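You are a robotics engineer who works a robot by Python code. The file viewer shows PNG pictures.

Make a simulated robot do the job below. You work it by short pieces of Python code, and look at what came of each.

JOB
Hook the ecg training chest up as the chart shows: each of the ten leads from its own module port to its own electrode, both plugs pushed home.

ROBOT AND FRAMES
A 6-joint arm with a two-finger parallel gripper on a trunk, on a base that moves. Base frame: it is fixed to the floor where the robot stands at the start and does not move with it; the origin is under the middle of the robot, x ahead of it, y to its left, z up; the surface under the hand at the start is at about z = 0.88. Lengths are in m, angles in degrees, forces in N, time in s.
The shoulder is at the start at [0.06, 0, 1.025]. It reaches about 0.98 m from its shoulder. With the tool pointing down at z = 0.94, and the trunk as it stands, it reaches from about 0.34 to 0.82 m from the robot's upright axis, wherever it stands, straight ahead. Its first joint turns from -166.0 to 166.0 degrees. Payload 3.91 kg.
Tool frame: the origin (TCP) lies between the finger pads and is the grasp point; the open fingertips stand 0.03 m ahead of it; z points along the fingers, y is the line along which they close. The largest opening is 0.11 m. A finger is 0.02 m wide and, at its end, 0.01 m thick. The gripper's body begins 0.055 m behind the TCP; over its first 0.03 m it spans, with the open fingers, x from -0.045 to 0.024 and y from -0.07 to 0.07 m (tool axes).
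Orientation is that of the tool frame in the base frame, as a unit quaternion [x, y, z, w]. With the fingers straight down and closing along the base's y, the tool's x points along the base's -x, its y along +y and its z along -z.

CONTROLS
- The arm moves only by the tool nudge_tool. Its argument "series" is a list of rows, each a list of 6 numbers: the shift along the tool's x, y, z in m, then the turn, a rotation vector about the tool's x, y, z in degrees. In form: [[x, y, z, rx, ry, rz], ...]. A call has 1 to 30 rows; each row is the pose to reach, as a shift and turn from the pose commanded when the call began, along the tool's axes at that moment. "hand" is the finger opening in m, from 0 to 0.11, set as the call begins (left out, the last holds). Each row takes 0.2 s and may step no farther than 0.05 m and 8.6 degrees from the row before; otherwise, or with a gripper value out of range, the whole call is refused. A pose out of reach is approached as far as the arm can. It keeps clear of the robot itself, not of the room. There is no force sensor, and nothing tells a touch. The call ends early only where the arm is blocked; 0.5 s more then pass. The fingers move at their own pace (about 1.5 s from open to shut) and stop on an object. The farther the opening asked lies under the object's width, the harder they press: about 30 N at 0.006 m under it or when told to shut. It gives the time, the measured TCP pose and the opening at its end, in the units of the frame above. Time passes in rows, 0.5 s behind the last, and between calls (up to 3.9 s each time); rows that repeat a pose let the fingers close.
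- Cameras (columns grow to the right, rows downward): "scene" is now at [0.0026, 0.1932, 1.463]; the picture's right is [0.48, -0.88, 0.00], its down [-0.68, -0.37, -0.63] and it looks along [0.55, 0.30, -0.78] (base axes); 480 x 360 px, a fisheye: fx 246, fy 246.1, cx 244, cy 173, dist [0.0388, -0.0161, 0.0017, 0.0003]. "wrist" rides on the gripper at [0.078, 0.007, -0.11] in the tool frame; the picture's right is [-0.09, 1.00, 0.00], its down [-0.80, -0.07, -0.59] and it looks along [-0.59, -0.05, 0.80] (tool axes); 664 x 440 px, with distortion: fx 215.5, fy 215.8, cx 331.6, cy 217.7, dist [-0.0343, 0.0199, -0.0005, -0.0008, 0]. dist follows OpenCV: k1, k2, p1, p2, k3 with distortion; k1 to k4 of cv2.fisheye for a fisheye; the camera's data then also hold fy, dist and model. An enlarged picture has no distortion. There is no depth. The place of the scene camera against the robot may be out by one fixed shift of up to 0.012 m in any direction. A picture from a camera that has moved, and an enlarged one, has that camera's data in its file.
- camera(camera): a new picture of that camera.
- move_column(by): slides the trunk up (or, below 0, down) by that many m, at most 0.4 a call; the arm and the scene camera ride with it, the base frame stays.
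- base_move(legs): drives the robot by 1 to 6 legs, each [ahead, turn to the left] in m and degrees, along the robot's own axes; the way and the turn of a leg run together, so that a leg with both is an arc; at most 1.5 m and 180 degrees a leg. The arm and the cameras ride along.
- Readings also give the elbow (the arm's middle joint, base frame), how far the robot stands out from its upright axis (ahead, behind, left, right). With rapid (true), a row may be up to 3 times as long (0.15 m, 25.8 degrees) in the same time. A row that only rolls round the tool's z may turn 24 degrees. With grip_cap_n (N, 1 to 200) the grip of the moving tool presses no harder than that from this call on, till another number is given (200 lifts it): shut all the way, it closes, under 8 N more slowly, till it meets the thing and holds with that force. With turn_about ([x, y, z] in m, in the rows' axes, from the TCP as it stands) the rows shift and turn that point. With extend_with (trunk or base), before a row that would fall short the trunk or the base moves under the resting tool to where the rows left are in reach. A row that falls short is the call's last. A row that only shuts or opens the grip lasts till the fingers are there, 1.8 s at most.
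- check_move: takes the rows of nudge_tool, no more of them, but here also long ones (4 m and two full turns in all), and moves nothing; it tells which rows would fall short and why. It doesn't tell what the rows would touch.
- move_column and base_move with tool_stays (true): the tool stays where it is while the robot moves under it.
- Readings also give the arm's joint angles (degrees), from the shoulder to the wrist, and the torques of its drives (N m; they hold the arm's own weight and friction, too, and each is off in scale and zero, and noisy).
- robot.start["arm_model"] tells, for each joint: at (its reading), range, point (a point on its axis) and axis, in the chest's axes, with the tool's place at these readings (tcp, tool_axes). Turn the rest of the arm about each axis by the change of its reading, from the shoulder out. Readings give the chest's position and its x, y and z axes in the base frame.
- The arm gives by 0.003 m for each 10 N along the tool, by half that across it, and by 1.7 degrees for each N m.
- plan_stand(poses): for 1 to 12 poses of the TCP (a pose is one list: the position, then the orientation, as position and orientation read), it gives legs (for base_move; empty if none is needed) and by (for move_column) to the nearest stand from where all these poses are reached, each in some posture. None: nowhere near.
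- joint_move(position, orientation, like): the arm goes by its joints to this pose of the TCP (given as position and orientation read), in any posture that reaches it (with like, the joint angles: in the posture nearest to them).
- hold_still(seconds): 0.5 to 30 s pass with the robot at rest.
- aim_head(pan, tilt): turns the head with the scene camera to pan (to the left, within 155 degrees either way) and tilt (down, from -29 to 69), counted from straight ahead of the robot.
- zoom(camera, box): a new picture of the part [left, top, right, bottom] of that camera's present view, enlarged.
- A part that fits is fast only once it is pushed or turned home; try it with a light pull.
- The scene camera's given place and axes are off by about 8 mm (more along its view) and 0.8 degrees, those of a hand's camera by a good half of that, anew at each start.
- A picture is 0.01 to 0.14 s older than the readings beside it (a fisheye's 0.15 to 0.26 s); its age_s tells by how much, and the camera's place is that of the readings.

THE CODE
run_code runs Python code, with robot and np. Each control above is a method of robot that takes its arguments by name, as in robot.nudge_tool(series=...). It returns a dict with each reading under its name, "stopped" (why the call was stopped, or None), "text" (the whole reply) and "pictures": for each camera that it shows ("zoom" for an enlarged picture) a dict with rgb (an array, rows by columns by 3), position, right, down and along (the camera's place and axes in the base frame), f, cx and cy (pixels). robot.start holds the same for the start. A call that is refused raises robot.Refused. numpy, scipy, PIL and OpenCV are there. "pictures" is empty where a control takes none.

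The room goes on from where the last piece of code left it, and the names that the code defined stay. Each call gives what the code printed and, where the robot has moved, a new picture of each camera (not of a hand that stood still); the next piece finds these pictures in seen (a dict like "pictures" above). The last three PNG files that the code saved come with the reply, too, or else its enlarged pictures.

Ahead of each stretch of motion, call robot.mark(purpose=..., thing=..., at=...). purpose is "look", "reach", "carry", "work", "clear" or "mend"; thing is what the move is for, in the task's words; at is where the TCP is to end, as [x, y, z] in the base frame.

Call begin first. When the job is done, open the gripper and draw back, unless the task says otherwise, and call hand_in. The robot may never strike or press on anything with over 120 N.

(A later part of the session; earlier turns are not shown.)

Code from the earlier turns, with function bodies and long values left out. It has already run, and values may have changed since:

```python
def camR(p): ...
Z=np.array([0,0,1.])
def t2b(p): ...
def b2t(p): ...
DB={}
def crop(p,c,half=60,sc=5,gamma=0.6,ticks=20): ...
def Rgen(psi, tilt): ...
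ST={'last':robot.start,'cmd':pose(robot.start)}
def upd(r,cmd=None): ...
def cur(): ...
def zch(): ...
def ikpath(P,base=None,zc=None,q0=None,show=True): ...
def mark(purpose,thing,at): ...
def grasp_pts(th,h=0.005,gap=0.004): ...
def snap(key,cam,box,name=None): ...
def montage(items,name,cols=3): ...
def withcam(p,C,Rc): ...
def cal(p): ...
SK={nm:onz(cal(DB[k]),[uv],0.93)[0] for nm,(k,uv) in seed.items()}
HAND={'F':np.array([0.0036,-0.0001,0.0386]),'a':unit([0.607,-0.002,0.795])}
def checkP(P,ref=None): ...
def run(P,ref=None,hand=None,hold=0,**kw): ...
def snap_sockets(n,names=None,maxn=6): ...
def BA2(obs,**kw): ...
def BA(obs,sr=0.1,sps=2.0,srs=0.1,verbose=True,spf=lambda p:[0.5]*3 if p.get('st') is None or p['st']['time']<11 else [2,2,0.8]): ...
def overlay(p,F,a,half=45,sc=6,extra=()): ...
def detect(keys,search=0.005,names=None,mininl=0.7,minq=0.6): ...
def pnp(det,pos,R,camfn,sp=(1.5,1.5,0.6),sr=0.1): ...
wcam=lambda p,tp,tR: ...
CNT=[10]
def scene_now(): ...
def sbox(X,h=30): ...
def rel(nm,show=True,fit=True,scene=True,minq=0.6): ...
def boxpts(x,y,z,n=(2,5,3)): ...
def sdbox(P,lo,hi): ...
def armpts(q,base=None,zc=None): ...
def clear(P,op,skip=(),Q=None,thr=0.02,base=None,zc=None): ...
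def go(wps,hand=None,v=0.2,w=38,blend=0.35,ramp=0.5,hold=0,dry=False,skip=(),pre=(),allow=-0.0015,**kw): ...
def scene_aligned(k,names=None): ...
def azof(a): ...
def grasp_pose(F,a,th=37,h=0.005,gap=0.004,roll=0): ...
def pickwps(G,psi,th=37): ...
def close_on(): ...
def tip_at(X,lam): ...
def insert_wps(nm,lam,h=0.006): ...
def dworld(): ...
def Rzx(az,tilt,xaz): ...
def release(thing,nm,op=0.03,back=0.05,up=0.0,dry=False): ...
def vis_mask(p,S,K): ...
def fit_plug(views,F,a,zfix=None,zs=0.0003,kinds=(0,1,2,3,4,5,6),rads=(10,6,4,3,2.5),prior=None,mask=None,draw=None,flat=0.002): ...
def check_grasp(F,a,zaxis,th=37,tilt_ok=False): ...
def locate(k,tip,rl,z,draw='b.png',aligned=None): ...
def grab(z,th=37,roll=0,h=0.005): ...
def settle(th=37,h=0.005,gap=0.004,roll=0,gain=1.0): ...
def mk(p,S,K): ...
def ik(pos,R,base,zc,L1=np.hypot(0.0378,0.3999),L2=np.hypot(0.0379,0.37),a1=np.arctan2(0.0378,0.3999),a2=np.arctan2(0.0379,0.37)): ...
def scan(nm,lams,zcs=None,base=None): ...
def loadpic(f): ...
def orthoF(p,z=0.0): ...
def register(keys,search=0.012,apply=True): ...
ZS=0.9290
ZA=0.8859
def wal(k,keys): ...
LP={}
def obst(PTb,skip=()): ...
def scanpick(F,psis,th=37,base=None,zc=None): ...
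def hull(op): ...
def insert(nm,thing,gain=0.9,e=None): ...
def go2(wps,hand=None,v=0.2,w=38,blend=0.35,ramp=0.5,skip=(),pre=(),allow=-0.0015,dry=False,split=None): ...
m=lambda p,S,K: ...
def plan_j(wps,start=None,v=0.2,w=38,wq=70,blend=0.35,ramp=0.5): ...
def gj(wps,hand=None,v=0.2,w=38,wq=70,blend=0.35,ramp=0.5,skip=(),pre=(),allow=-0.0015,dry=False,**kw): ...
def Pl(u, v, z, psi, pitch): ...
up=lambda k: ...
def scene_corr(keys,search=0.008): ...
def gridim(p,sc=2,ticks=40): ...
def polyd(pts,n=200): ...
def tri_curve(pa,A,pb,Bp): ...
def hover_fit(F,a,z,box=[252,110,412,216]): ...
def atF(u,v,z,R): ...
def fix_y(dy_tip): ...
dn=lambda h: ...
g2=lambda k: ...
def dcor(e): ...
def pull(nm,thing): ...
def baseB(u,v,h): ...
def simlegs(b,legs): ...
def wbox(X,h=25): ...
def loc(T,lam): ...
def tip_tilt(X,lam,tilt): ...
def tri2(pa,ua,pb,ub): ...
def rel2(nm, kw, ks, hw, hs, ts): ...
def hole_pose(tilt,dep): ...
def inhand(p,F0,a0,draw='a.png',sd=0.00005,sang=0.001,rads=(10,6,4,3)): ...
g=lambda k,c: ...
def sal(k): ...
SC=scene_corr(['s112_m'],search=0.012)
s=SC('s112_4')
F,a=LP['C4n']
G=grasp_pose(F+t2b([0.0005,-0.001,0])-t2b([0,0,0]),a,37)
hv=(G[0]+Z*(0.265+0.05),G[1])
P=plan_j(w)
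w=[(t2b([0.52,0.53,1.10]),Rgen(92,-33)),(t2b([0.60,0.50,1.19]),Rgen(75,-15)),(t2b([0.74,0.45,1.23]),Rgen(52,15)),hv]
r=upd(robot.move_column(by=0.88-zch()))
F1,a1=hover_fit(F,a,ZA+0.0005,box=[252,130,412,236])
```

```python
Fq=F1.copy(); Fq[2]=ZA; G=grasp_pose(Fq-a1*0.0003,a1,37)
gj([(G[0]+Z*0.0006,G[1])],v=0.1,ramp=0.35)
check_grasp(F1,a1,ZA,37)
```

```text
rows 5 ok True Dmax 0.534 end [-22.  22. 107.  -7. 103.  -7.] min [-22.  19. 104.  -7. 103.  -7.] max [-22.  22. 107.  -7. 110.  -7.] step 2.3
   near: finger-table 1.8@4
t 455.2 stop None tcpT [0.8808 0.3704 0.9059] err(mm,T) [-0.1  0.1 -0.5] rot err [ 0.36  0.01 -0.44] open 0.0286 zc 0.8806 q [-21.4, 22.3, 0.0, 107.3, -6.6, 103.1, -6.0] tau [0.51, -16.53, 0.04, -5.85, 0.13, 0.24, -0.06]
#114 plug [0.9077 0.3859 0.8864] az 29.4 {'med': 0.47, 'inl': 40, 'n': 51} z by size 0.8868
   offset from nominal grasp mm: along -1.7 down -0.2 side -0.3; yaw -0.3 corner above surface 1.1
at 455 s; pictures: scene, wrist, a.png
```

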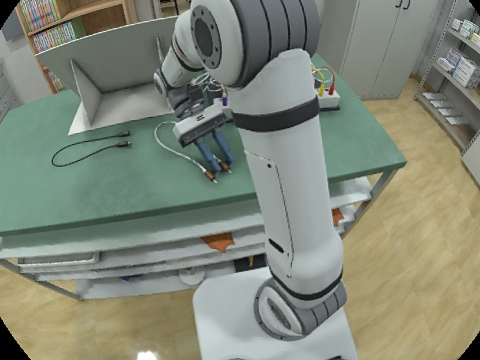

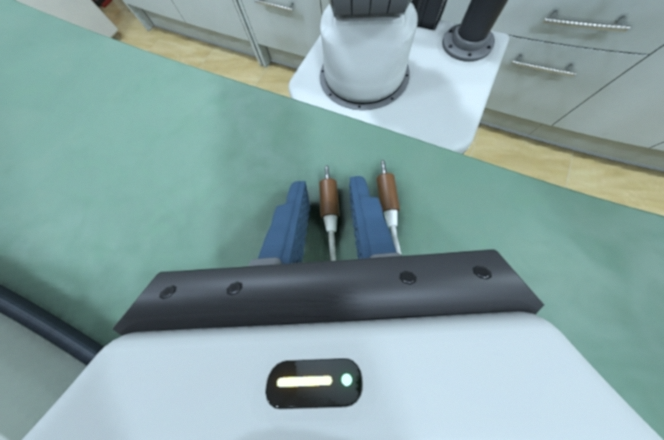

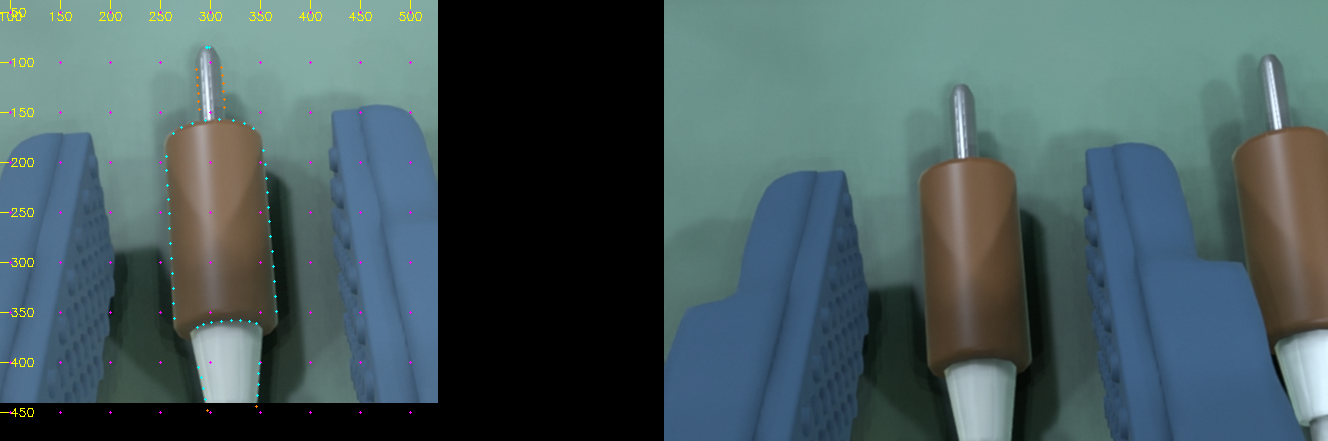

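```python
close_on()
tp,tR=cur(); F0=b2t(tp+tR@HAND['F']); lam=0
w=[Pl(F0[0],F0[1],F0[2]+0.05,29,2),Pl(0.855,0.42,1.02,22,32),Pl(0.765,0.465,1.075,8,78),tip_at(SK['pC4']+Z*0.10,lam)]+insert_wps('pC4',lam,h=0.0075)
mark('carry','C4 plug to port C4',w[-1][0]); gj(w)
rel('pC4',minq=0.4); snap('s116_w','scene',[120,30,300,210],'b.png')
```

```text
t 456.0 stop None tcpT [0.8828 0.3704 0.9054] err(mm,T) [ 1.8  0.1 -1. ] rot err [ 0.17 -0.21 -0.58] open 0.0118 zc 0.8805 q [-21.4, 22.4, 0.0, 107.2, -6.4, 103.3, -6.1] tau [1.41, -16.8, 0.01, -5.66, -0.53, -0.01, 0.01]
in hand [0.0033 0.     0.0365] [0.6002 0.0047 0.7999] {'med': 0.31, 'inl': 30, 'n': 35} along -1.5 down -0.5 finger low corner above face 2.5
rows 19 ok True Dmax 0.566 end [  1.  -7. 125.   2.  26.  -3.] min [-22. -11.  97.  -7.  26. -11.] max [  1.  21. 125.   4. 108.  -2.] step 10.5
   near: finger-table 9.3@0; finger-pC5 10.2@17; finger-pC3 10.4@18
t 460.2 stop None tcpT [0.7459 0.4773 0.9792] err(mm,T) [-0.  -0.7 -2. ] rot err [ 0.12 -0.08 -0.27] open 0.0118 zc 0.8805 q [0.8, -7.3, 0.0, 125.0, 0.3, 25.5, -1.1] tau [0.27, -8.57, 0.09, -8.53, 0.05, -0.65, -0.01]
#116 pnp ['pC4', 'pN'] corr [-0.36  0.74 -0.16] sd [0.24 0.15 0.17] res max 0.1 | inhand d [-0.01 -0.05 -0.02] [ 0.    -0.005 -0.   ] {'med': 0.49, 'inl': 26, 'n': 39}
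   TIP-HOLE mm [-0.3   0.33  5.32] axis tilt [0.09 0.42]
at 460 s; pictures: scene, wrist, a.png, b.png
```

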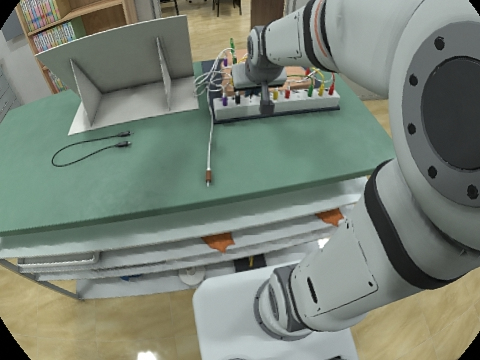

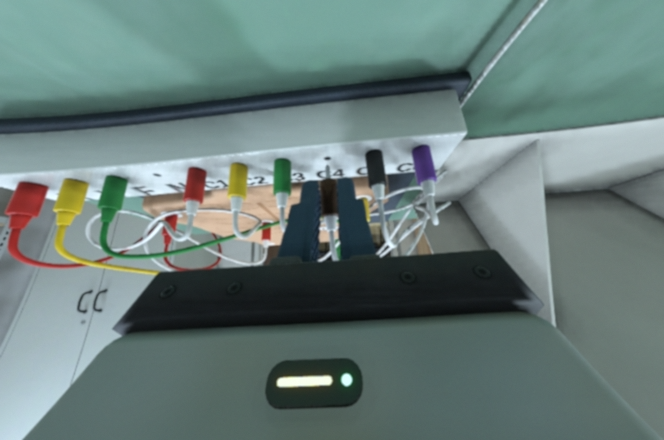

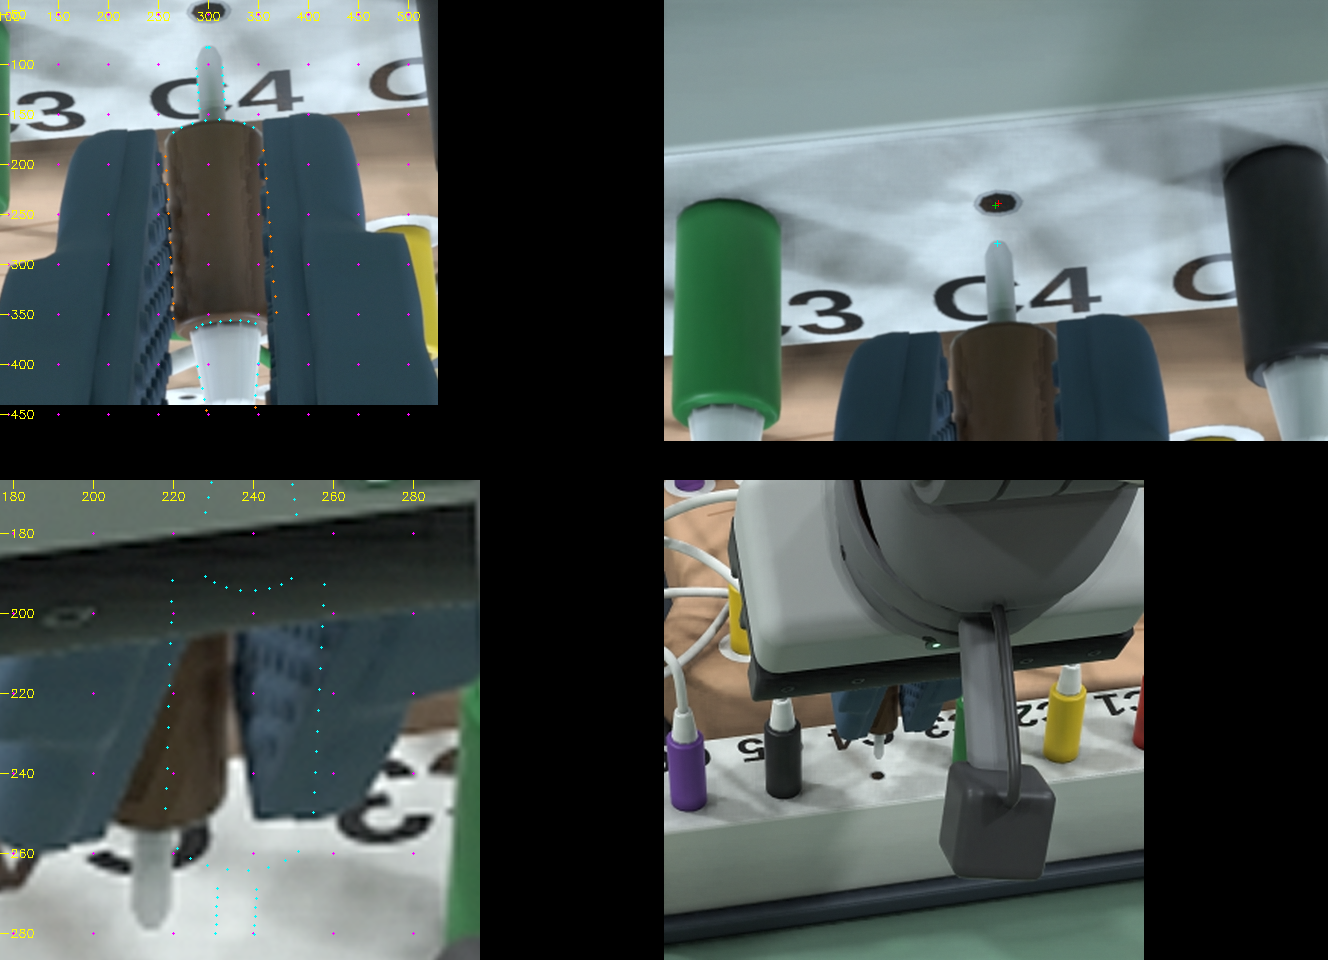

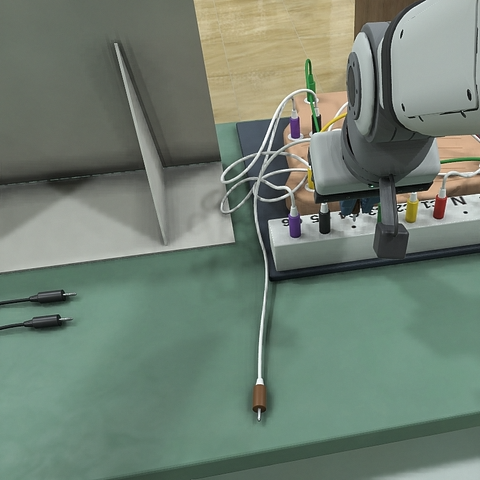

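```python
ST['nadj']=0.0006
insert('pC4','C4 plug in port C4',gain=0.5)
n=CNT[0]; g=lambda k,c:crop(DB[k],c,50,5,0.7,ticks=10)
montage([g('w%d_p'%(n-1),(305,140)),g('w%d_p'%n,(305,140))],'b.png',2); snap('s118_4','scene',sbox(t2b([0.90,0.34,ZA]),25),'c.png')
```

```text
t 461.8 stop None tcpT [0.7471 0.4771 0.9683] err(mm,T) [ 1.1 -0.7 -0.6] rot err [ 0.11  0.03 -0.38] open 0.0118 zc 0.8805 q [0.9, -6.9, 0.0, 126.3, 0.8, 23.6, -1.6] tau [1.44, -7.82, 0.1, -7.46, 0.04, -0.76, -0.07]
   depth after first feed 5.6 mm
t 463.0 stop None tcpT [0.7479 0.4781 0.9602] err(mm,T) [1.9 0.3 4.2] rot err [ 0.07  0.4  -0.34] open 0.0118 zc 0.8798 q [0.9, -6.2, 0.0, 127.4, 0.7, 21.7, -1.5] tau [0.93, -4.81, 0.05, -5.51, 0.0, -0.38, -0.05]
#117 pnp ['pN'] corr [-0.71 -1.25 -0.18] sd [1.13 0.56 0.43] res max 0.1 | inhand d [-0.03 -0.1  -0.05] [ 0.    -0.005  0.   ] {'med': 0.5, 'inl': 16, 'n': 24}
   TIP-HOLE mm [  1.01  -0.81 -13.49] axis tilt [-0.4   0.36]
   seated depth corrected -14.08
t 463.8 stop None tcpT [0.7475 0.4782 0.9605] err(mm,T) [ 1.5  0.4 -2.8] rot err [-0.   -0.17 -0.22] open 0.0118 zc 0.8798 q [1.0, -6.2, 0.0, 127.0, 1.3, 22.6, -2.2] tau [1.95, -12.04, 0.2, -11.18, -0.26, -1.65, 0.01]
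#118 pnp ['pN'] corr [-0.61 -1.37 -0.24] sd [1.12 0.56 0.44] res max 0.1 | inhand d [-0.04 -0.1  -0.05] [ 0.    -0.005  0.   ] {'med': 0.57, 'inl': 18, 'n': 24}
   TIP-HOLE mm [  1.18  -0.89 -13.44] axis tilt [0.17 0.29]
   PULL: rose -0.05 mm (raw 0.04)
at 464 s; pictures: scene, wrist, a.png, b.png, c.png
```

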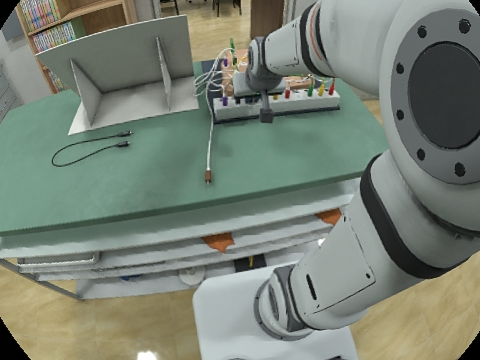

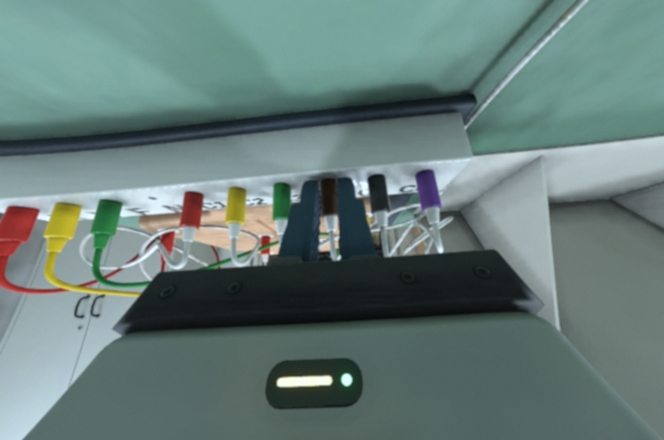

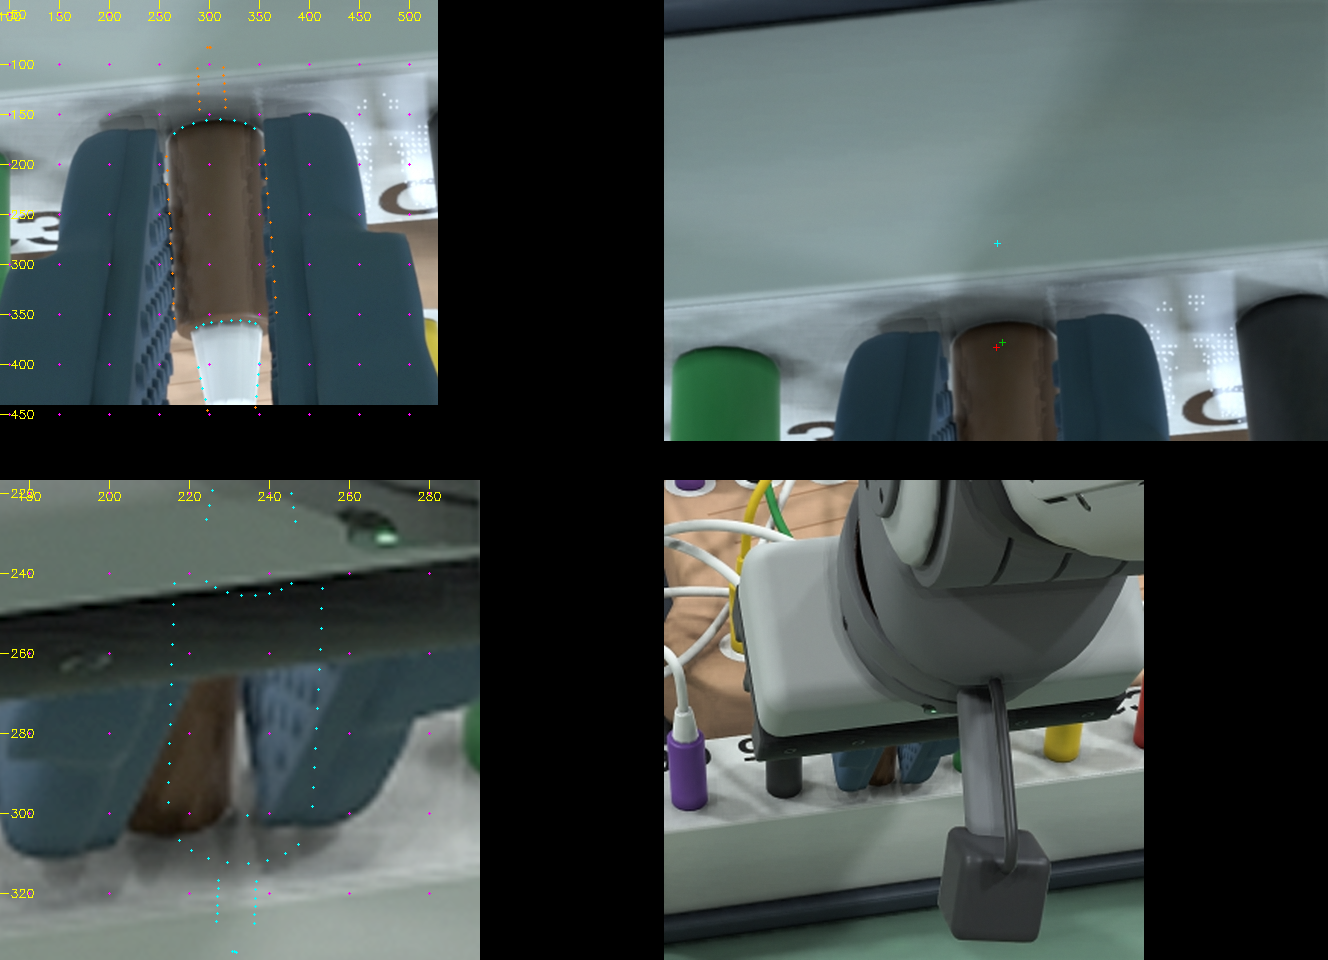

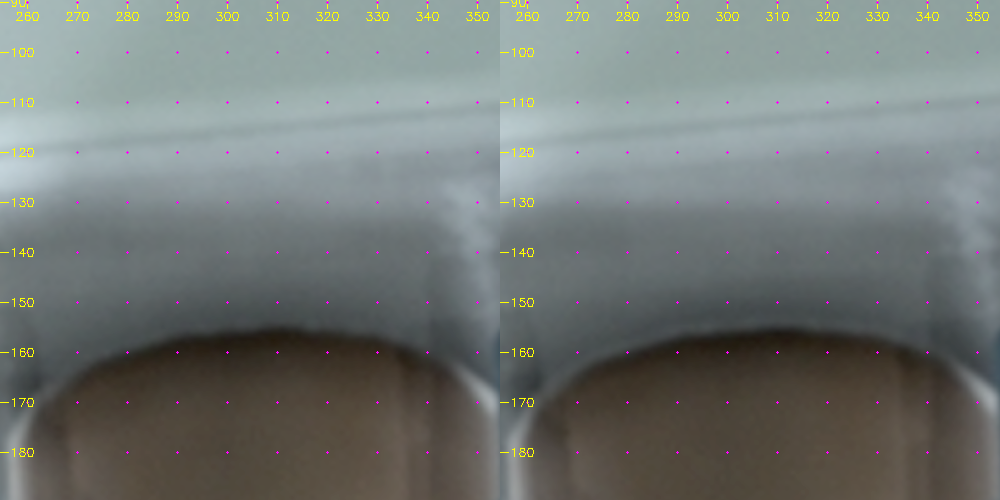

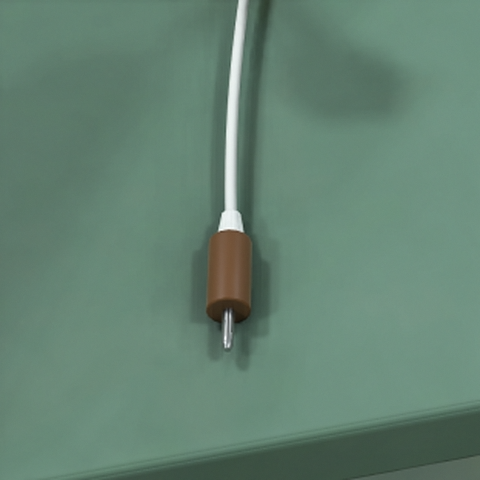

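```python
release('C4 plug in port C4','pC4',op=0.018,back=0.06)
snap('s119_4','scene',sbox(t2b([0.90,0.34,ZA]),25))
def sal(k,d=(0.0,0.007,-0.0013)):
    s=cal(DB[k]); return withcam(s,s['position']+t2b(list(d))-t2b([0,0,0]),camR(s))
F4,a4=locate('s119_4',(227,351),(231,212),ZA,aligned=sal('s119_4'),draw='b.png'); az=azof(a4)
H0=dict(HAND)
for th in [37,40,44]:
    print('th',th); scanpick(F4,[az,az+6],th=th)
    a_t,d_t,F_t=grasp_pts(th); HAND.update(F=F_t,a=a_t); scan('eC4',[100,106,112],[1.14])
HAND.update(H0)
snap('s119_w','scene',[170,30,290,150],'a.png')
```

```text
rows 7 ok True Dmax 0.416 end [  1. -14. 126.   1.  31.  -3.] min [  1. -14. 126.   1.  22.  -3.] max [  1.  -6. 127.   2.  31.  -3.] step 3.2
   near: finger-module 3.6@0; finger-pC5 4.8@0; finger-pC3 5.7@0
t 465.5 stop None tcpT [0.7804 0.4772 1.0078] err(mm,T) [-1.7 -0.4 -1.6] rot err [ 0.06  0.18 -0.22] open 0.0175 zc 0.88 q [1.1, -14.1, 0.0, 126.5, 0.8, 30.5, -1.8] tau [0.3, -5.59, -0.07, -8.74, 0.02, -0.63, -0.01]
plug at [0.927  0.3397 0.8859] az -7.7 {'med': 0.2, 'inl': 61, 'n': 65}
th 37
psi -7.712608160089219 D 0.501 [[-13.0, 20.0, 111.0, 16.0, 100.0, 15.0]]   near: finger-table 1.2@0; arm-pC6 11.1@0; wrist-pC6 18.7@0; block-table 19.4@0
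psi -1.7126081600892187 D 0.508 [[-15.0, 21.0, 109.0, 13.0, 101.0, 13.0]]   near: finger-table 1.2@0; block-table 19.4@0; arm-pC6 23.7@0
zc 1.14 lam 100 D 0.733 [[14.0, 68.0, 48.0, 34.0, 82.0, -124.0]]   near: finger-eC3 2.5@0; finger-chest 3.5@0; finger-eC5 17.9@0; body-eC1 19.2@0; finger-eC2 34.4@0
zc 1.14 lam 106 D 0.747 [[13.0, 71.0, 42.0, 32.0, 88.0, -127.0]]   near: finger-chest 3.5@0; finger-eC3 4.0@0; finger-eC5 17.2@0; body-eC1 22.3@0
zc 1.14 lam 112 D 0.759 [[13.0, 75.0, 33.0, 30.0, 94.0, -129.0]]   near: finger-chest 3.5@0; finger-eC3 5.2@0; finger-eC5 15.8@0; body-eC1 28.7@0
th 40
psi -7.712608160089219 D 0.498 [[-13.0, 19.0, 111.0, 16.0, 98.0, 16.0]]   near: finger-table 1.2@0; arm-pC6 20.2@0; block-table 24.4@0; wrist-pC6 25.2@0
psi -1.7126081600892187 D 0.504 [[-15.0, 19.0, 110.0, 13.0, 99.0, 13.0]]   near: finger-table 1.2@0; block-table 24.4@0
zc 1.14 lam 100 D 0.737 [[14.0, 69.0, 46.0, 36.0, 85.0, -125.0]]   near: finger-eC3 2.6@0; finger-chest 3.5@0; body-eC1 16.2@0; finger-eC5 17.9@0; finger-eC2 34.4@0
zc 1.14 lam 106 D 0.752 [[14.0, 73.0, 39.0, 34.0, 91.0, -127.0]]   near: finger-chest 3.5@0; finger-eC3 4.2@0; finger-eC5 17.2@0; body-eC1 20.6@0
zc 1.14 lam 112 D 0.765 [[13.0, 78.0, 28.0, 32.0, 98.0, -128.0]]   near: finger-chest 3.5@0; finger-eC3 5.4@0; finger-eC5 15.8@0; body-eC1 28.1@0
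th 44
psi -7.712608160089219 D 0.493 [[-13.0, 17.0, 112.0, 15.0, 95.0, 16.0]]   near: finger-table 1.2@0
psi -1.7126081600892187 D 0.498 [[-16.0, 17.0, 111.0, 12.0, 96.0, 13.0]]   near: finger-table 1.2@0
zc 1.14 lam 100 D 0.743 [[15.0, 72.0, 44.0, 39.0, 88.0, -125.0]]   near: finger-eC3 2.8@0; finger-chest 3.5@0; body-eC1 12.5@0; finger-eC5 17.9@0; cam-chest 28.2@0; finger-eC2 34.6@0
zc 1.14 lam 106 D 0.758 [[14.0, 76.0, 34.0, 37.0, 95.0, -126.0]]   near: finger-chest 3.5@0; finger-eC3 4.3@0; finger-eC5 17.2@0; body-eC1 19.0@0; cam-chest 28.2@0
zc 1.14 lam 112 D 0.772 [[14.0, 84.0, 18.0, 35.0, 105.0, -125.0]]   near: finger-chest 3.5@0; finger-eC3 5.8@0; finger-eC5 15.8@0; body-eC1 27.7@0; cam-chest 28.2@0
at 466 s; pictures: scene, wrist, b.png, a.png
```

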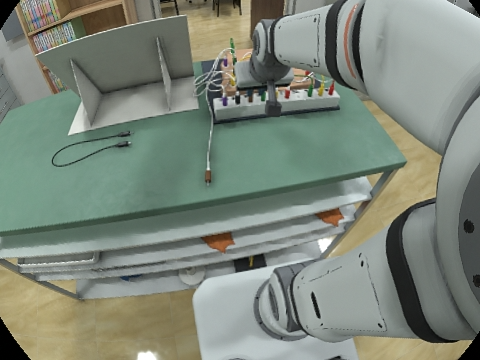

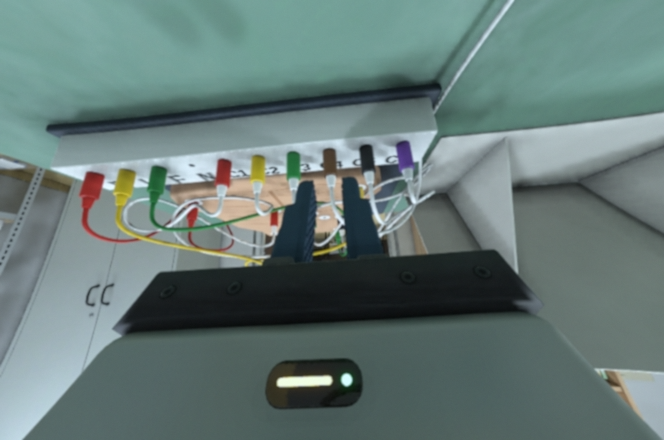

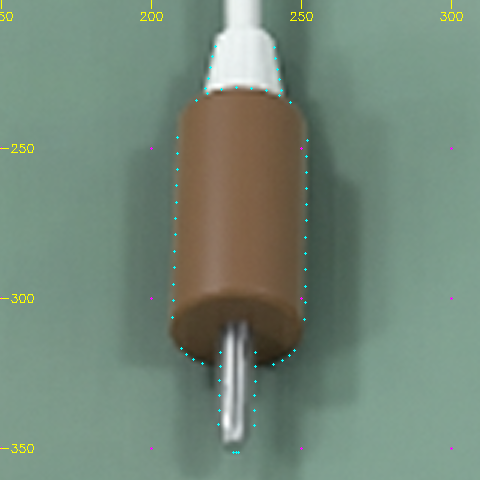

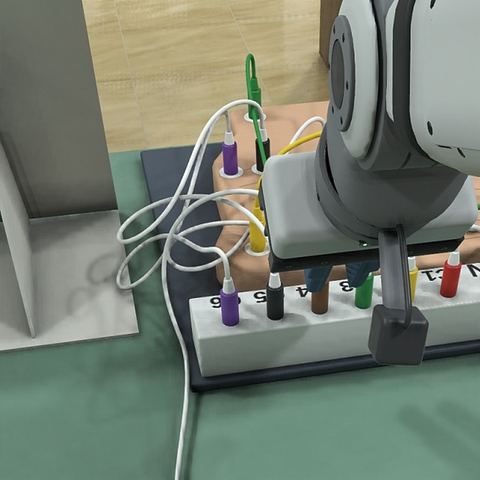

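```python
TH=39; Fq=F4+t2b([0.002,-0.001,0])-t2b([0,0,0]); G=grasp_pose(Fq,a4,TH)
w=[(t2b([0.825,0.45,1.04]),Rgen(0,-14)),(t2b([0.875,0.375,1.005]),Rgen(-6,30)),(G[0]+Z*0.04,G[1]),(G[0]+Z*0.0008,G[1])]
P=plan_j(w); W_=clear(P,0.028,(),ikpath(P,show=False)[1],thr=0.05)
mark('reach','C4 lead, second plug',G[0]); gj(w,hand=0.028)
check_grasp(F4,a4,ZA,TH)
```

```text
near: finger-table 2.0@14; arm-pC6 18.6@14; block-table 23.5@14; wrist-pC6 24.9@14; finger-pC5 37.0@0; finger-pC4 38.4@0; finger-pC3 38.4@0; arm-pC5 40.1@14; body-table 41.5@14; wrist-module 42.6@14; wrist-chart 49.0@11; arm-module 49.2@14
rows 15 ok True Dmax 0.528 end [-13.  19. 111.  16.  99.  16.] min [-13. -14. 105.  -1.  33.  -2.] max [  1.  19. 125.  16. 103.  17.] step 10.5
   near: finger-table 2.0@14; arm-pC6 18.6@14
t 468.9 stop None tcpT [0.8996 0.3408 0.9068] err(mm,T) [ 2.6 -2.2 -0.4] rot err [ 0.28 -0.09 -0.45] open 0.0276 zc 0.8801 q [-13.3, 18.9, 0.0, 111.5, 16.3, 98.4, 16.3] tau [0.38, -16.62, 0.01, -5.5, 0.28, 0.34, -0.05]
#119 plug [0.9322 0.3383 0.8866] az -8.3 {'med': 0.62, 'inl': 44, 'n': 53} z by size 0.8874
   offset from nominal grasp mm: along 0.3 down -0.3 side -2.0; yaw 0.1 corner above surface 1.1
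at 469 s; pictures: scene, wrist, a.png
```

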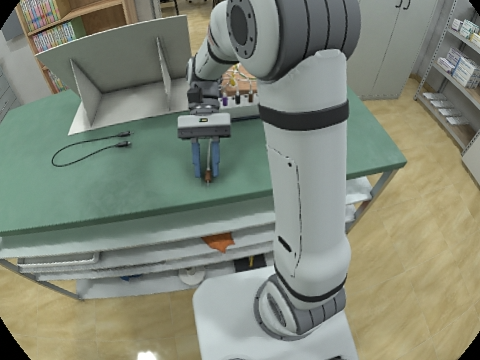

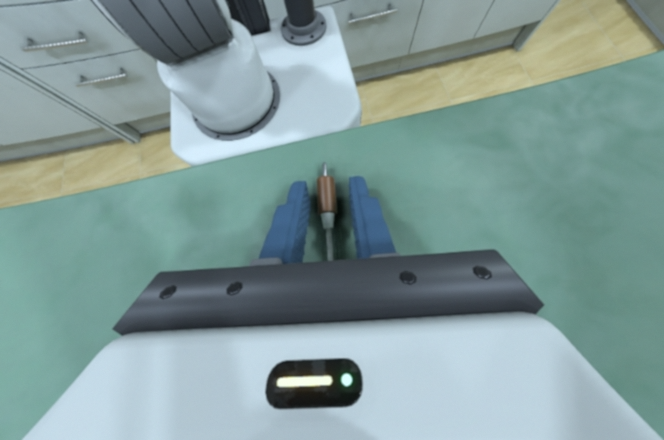

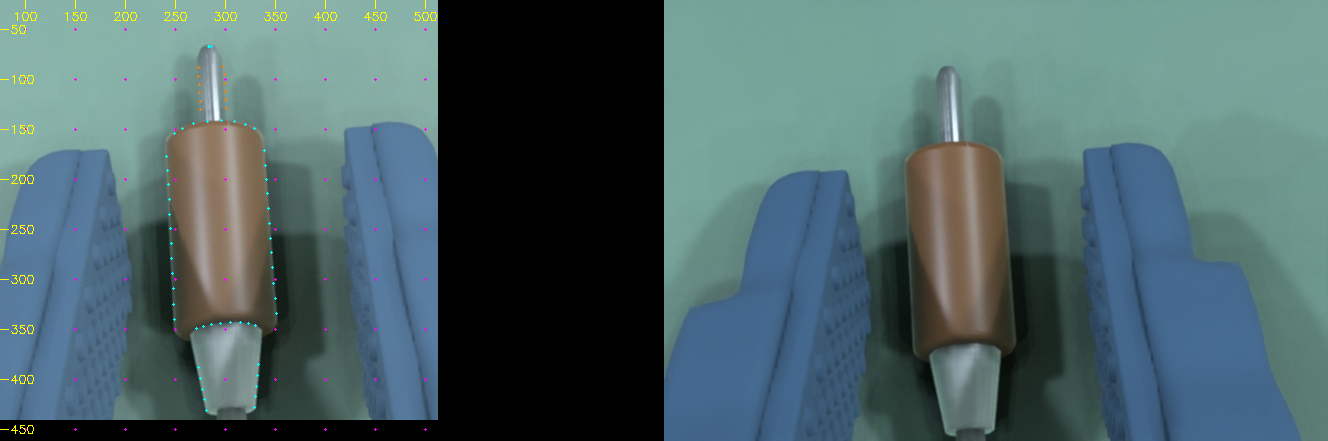

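```python
close_on()
tp,tR=cur(); F0=b2t(tp+tR@HAND['F']); lam=104; e=SK['eC4']
w0=[Pl(F0[0],F0[1],F0[2]+0.05,-8,2),Pl(0.88,0.385,0.985,5,35)]
mark('carry','C4 plug to electrode C4',tip_at(e+Z*0.007,lam)[0])
gj(w0)
r=upd(robot.move_column(by=0.275)); print(r['stopped'],r['chest position'],b2t(r['position']),r['time'])
w1=[Pl(0.73,0.50,1.26,30,70),Pl(0.59,0.53,1.20,62,88),Pl(0.515,0.525,1.08,85,90),tip_at(e+t2b([-0.007,0.006,0.05])-t2b([0,0,0]),96)]
w2=[tip_at(e+t2b([-0.005,0.003,0.025])-t2b([0,0,0]),102),tip_at(e+t2b([-0.001,0.0,0.012])-t2b([0,0,0]),lam),tip_at(e+Z*0.007,lam)]
P=plan_j(w1,v=0.18,ramp=0.5); P2=plan_j(w2,start=w1[-1],v=0.06,ramp=0.2); Pall=P+P2; ok,Q=ikpath(Pall); clear(Pall,0.012,(),Q,thr=0.04); print(checkP(Pall))
snap('s121','scene',[160,60,340,220],'b.png')
```

```text
t 469.7 stop None tcpT [0.8994 0.3407 0.9068] err(mm,T) [ 2.3 -2.4 -0.4] rot err [ 0.26  0.02 -0.34] open 0.0115 zc 0.88 q [-13.3, 18.9, 0.0, 111.5, 16.3, 98.4, 16.3] tau [1.0, -16.94, 0.07, -5.9, 0.16, 0.79, -0.03]
in hand [ 0.0049 -0.0002  0.0381] [ 0.6293 -0.0044  0.7771] {'med': 0.48, 'inl': 22, 'n': 31} along 0.4 down -0.3 finger low corner above face 4.4
rows 9 ok True Dmax 0.525 end [-13.  -0. 106.   2.  90.   8.] min [-14.  -0. 106.   2.  90.   8.] max [-13.  18. 111.  16. 103.  18.] step 3.5
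   near: finger-table 9.0@0
t 471.8 stop None tcpT [0.865  0.3852 1.0182] err(mm,T) [ 0.1  1.6 -2.1] rot err [ 0.36 -0.06 -0.11] open 0.0114 zc 0.88 q [-13.2, -0.2, 0.0, 106.0, 2.2, 90.2, 8.1] tau [0.04, -11.6, 0.04, -7.66, 0.05, 0.23, 0.0]
None [1.0061, 0.8921, 1.1548] [0.8654 0.3829 1.2931] 475.7
rows 25 ok True Dmax 0.747 end [  14.   71.   42.   34.   88. -125.] min [ -13.   -1.   42.    1.   60. -125.] max [ 18.  71. 106.  40.  89.   7.] step 11.9
   near: finger-eC3 9.3@24; finger-eC5 17.2@24; finger-chest 24.7@24; finger-eC2 38.3@24; body-eC1 39.7@24
(True, 'every row is in reach')
at 476 s; pictures: scene, wrist, a.png, b.png
```

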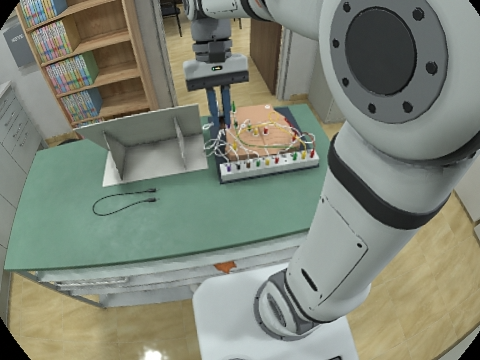

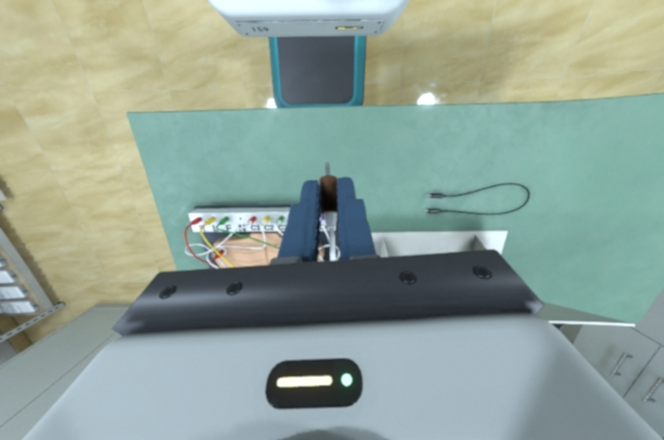

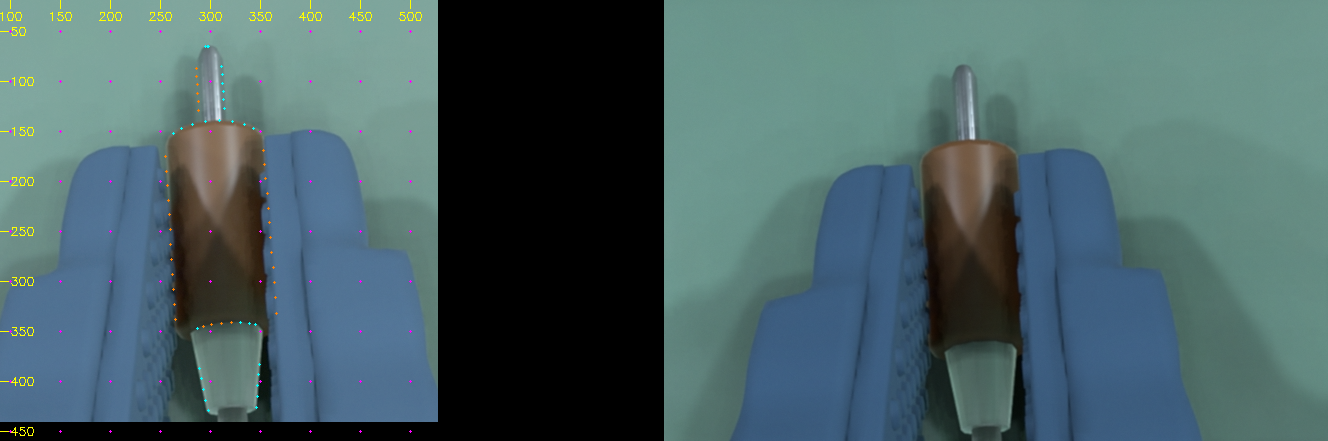

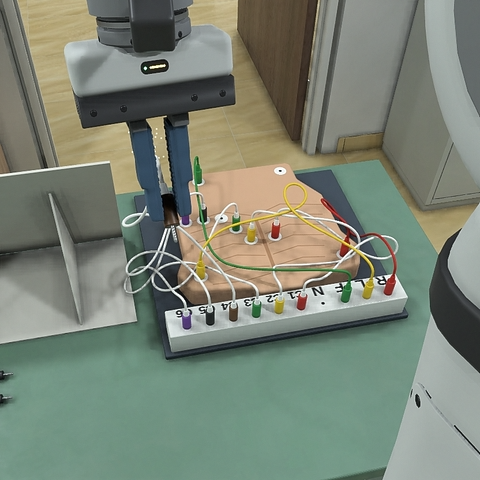

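```python
run(Pall); rel('eC4',minq=0.4); snap('s122','scene',[190,80,320,200],'b.png')
```

```text
t 481.1 stop None tcpT [0.507  0.5272 0.9833] err(mm,T) [-1.7  2.7  1.2] rot err [-0.15 -0.03 -0.2 ] open 0.0114 zc 1.1548 q [13.9, 71.1, 0.0, 41.3, 33.8, 88.8, -125.1] tau [0.95, -33.29, -0.03, -7.61, 0.65, 0.35, 0.01]
#121 pnp ['eC4'] corr [-1.16 -0.29  0.01] sd [0.52 0.76 0.51] res max 0.1 | inhand d [0.05 0.09 0.05] [ 0.     0.008 -0.   ] {'med': 0.38, 'inl': 29, 'n': 40}
   TIP-HOLE mm [-2.66  2.28  8.21] axis tilt [ 0.47 -0.03]
at 481 s; pictures: scene, wrist, a.png, b.png
```

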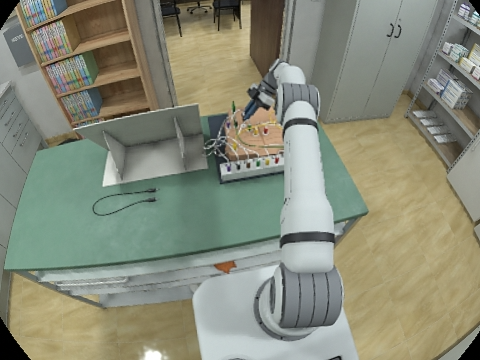

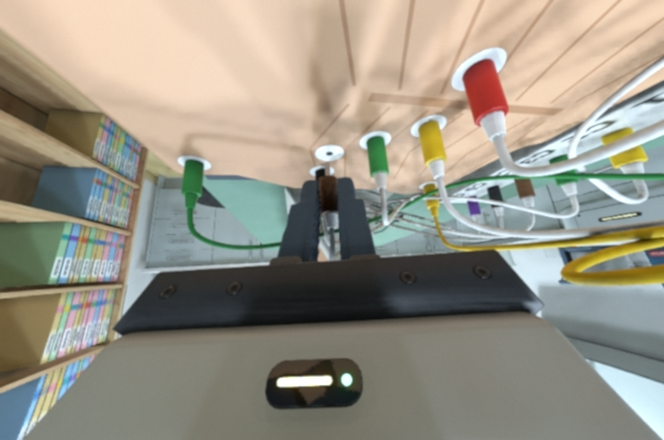

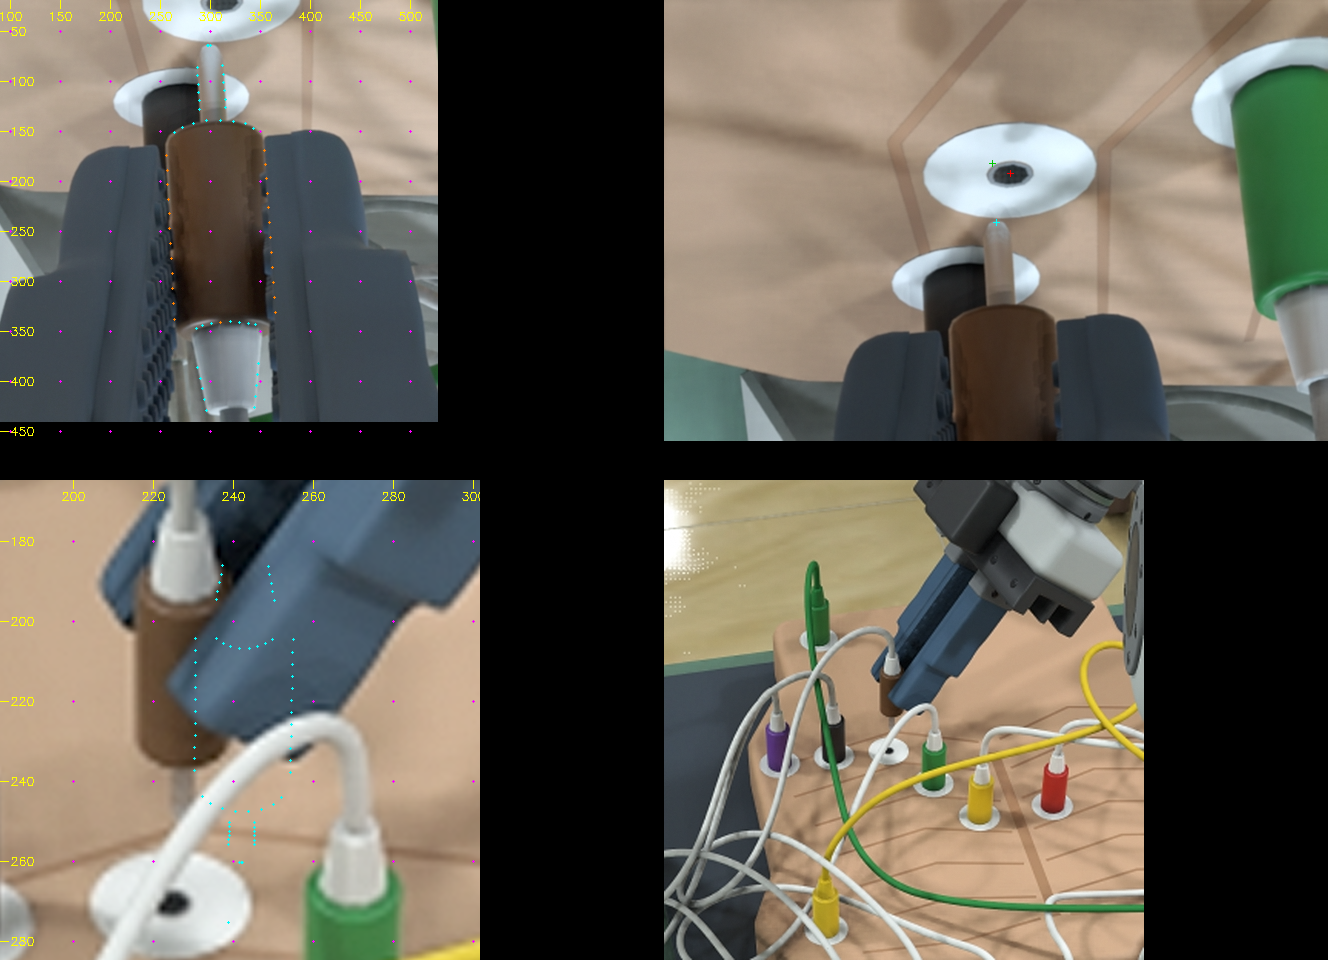

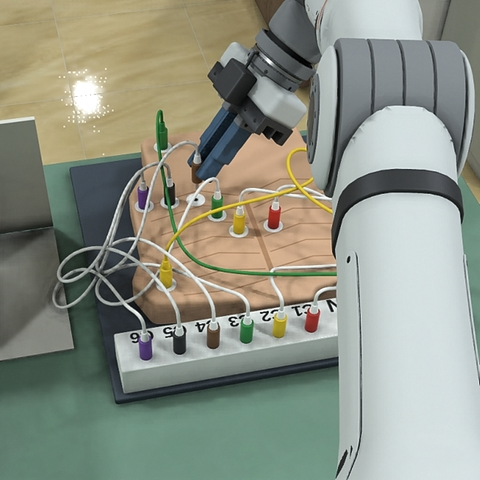

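```python
e1=ST['rel']['e']; pc,Rc_=ST['cmd']; d=np.r_[-0.55*e1[:2],-0.0048]
run([(pc+d*k,Rc_) for k in(0.4,0.85,1.0)])
rel('eC4',minq=0.4)
```

```text
t 481.8 stop None tcpT [0.5092 0.5239 0.9794] err(mm,T) [-1.   0.6  2.1] rot err [-0.15 -0.03 -0.2 ] open 0.0114 zc 1.1548 q [13.8, 70.9, 0.0, 42.3, 33.8, 88.0, -125.4] tau [0.81, -32.88, 0.04, -7.43, 0.69, 0.33, -0.08]
#122 pnp ['eC4'] corr [-1.76  1.41 -0.45] sd [0.55 0.82 0.53] res max 0.3 | inhand d [0.04 0.1  0.04] [ 0.     0.008 -0.   ] {'med': 0.5, 'inl': 26, 'n': 37}
   TIP-HOLE mm [-1.1   0.7   3.85] axis tilt [ 0.47 -0.02]
at 482 s; pictures: scene, wrist, a.png
```

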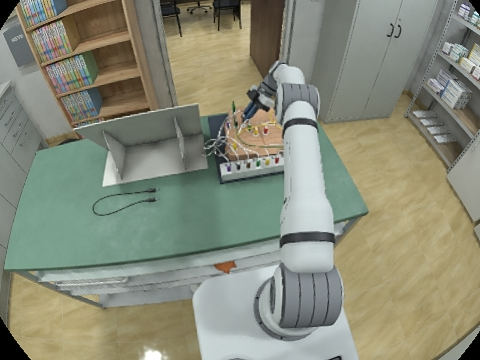

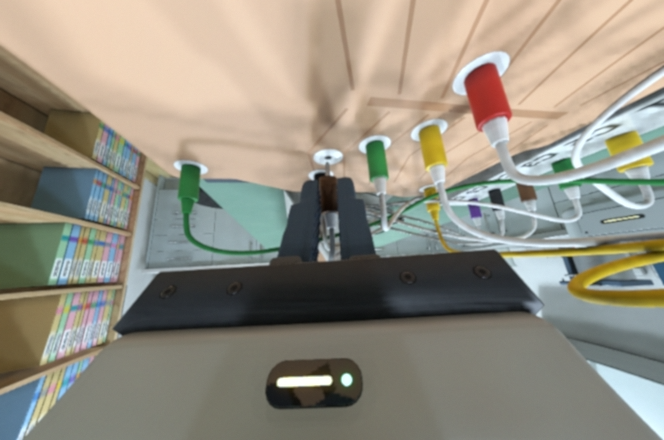

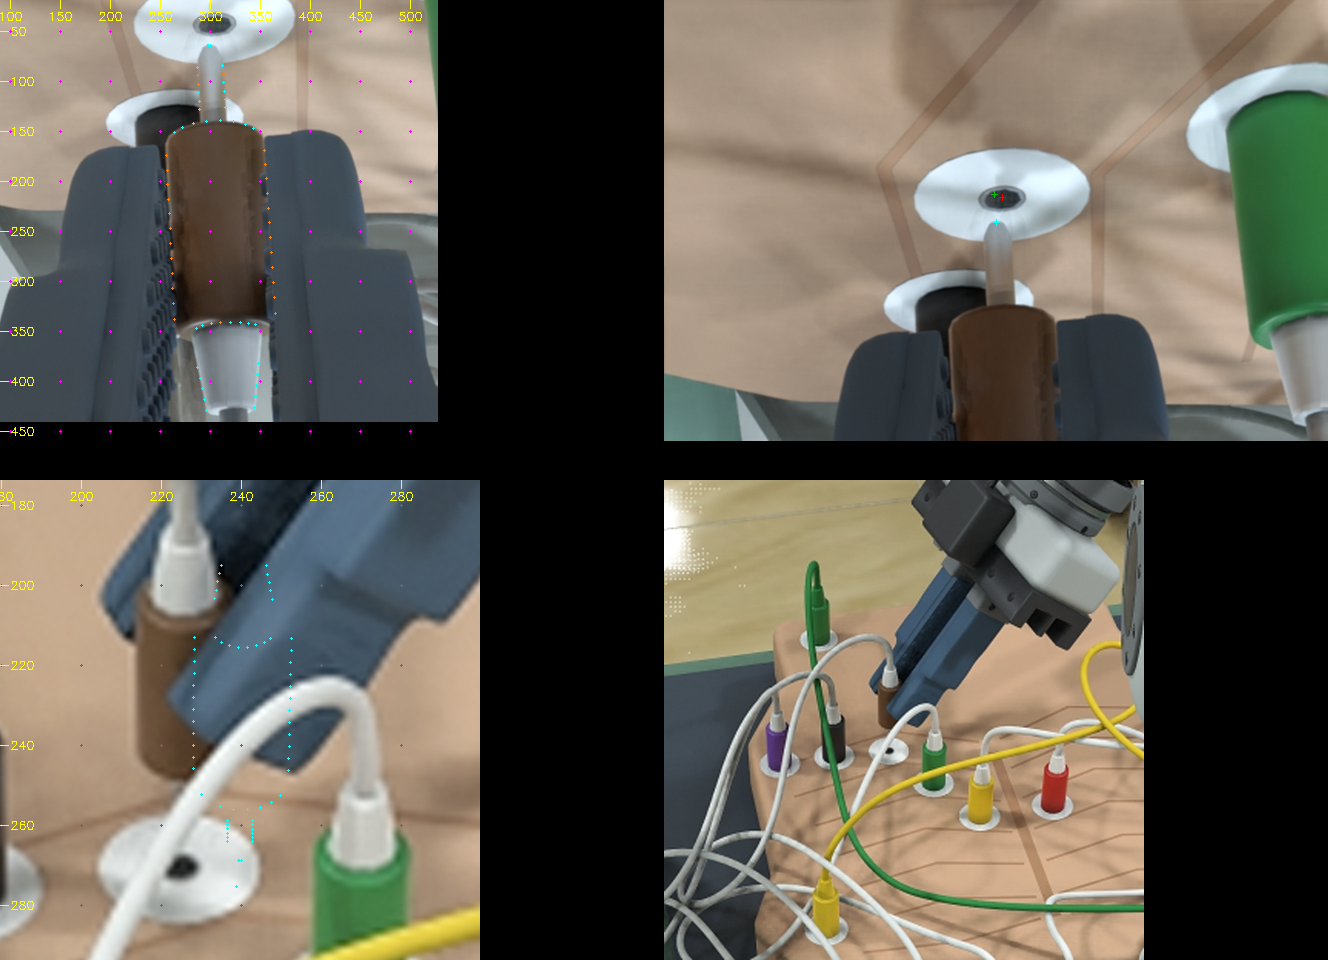

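```python
insert('eC4','C4 plug in electrode C4',gain=0.8,e=t2b([-0.00095,0.0001,0.0036])-t2b([0,0,0]))
```

```text
t 483.3 stop None tcpT [0.5088 0.5247 0.9708] err(mm,T) [-2.1  1.5  4.1] rot err [-0.33 -0.09  0.08] open 0.0114 zc 1.1549 q [13.8, 71.8, 0.0, 42.1, 34.1, 87.8, -125.9] tau [2.79, -30.52, -0.05, -7.34, -0.07, -0.24, -0.09]
   depth after first feed 5.0 mm
t 484.5 stop None tcpT [0.5084 0.524  0.9597] err(mm,T) [-2.5  0.8  5.9] rot err [-0.65  0.05 -0.06] open 0.0114 zc 1.1531 q [13.9, 72.9, 0.0, 41.4, 34.2, 87.5, -126.2] tau [0.58, -27.05, -0.04, -6.07, -0.46, -1.17, -0.03]
#123 pnp [] corr [0. 0. 0.] sd [1.5 1.5 0.6] res max 0.0 | inhand d [-0.09  0.13 -0.11] [0.    0.006 0.   ] {'med': 0.42, 'inl': 18, 'n': 25}
   TIP-HOLE mm [ -0.17  -1.02 -15.02] axis tilt [ 0.3  -0.57]
   seated depth corrected -14.47
t 485.6 stop None tcpT [0.5082 0.5235 0.9599] err(mm,T) [-2.7  0.3 -1.8] rot err [ 0.02 -0.22 -0.23] open 0.0114 zc 1.1552 q [13.7, 72.3, 0.0, 42.2, 33.7, 87.1, -125.9] tau [0.36, -37.74, 0.07, -10.01, 1.6, 0.22, -0.05]
#124 pnp [] corr [0. 0. 0.] sd [1.5 1.5 0.6] res max 0.0 | inhand d [-0.08  0.17 -0.11] [0.    0.008 0.   ] {'med': 0.29, 'inl': 21, 'n': 25}
   TIP-HOLE mm [ -0.12  -0.94 -15.04] axis tilt [0.67 0.13]
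   PULL: rose -0.06 mm (raw -0.02)
at 486 s; pictures: scene, wrist, a.png
```

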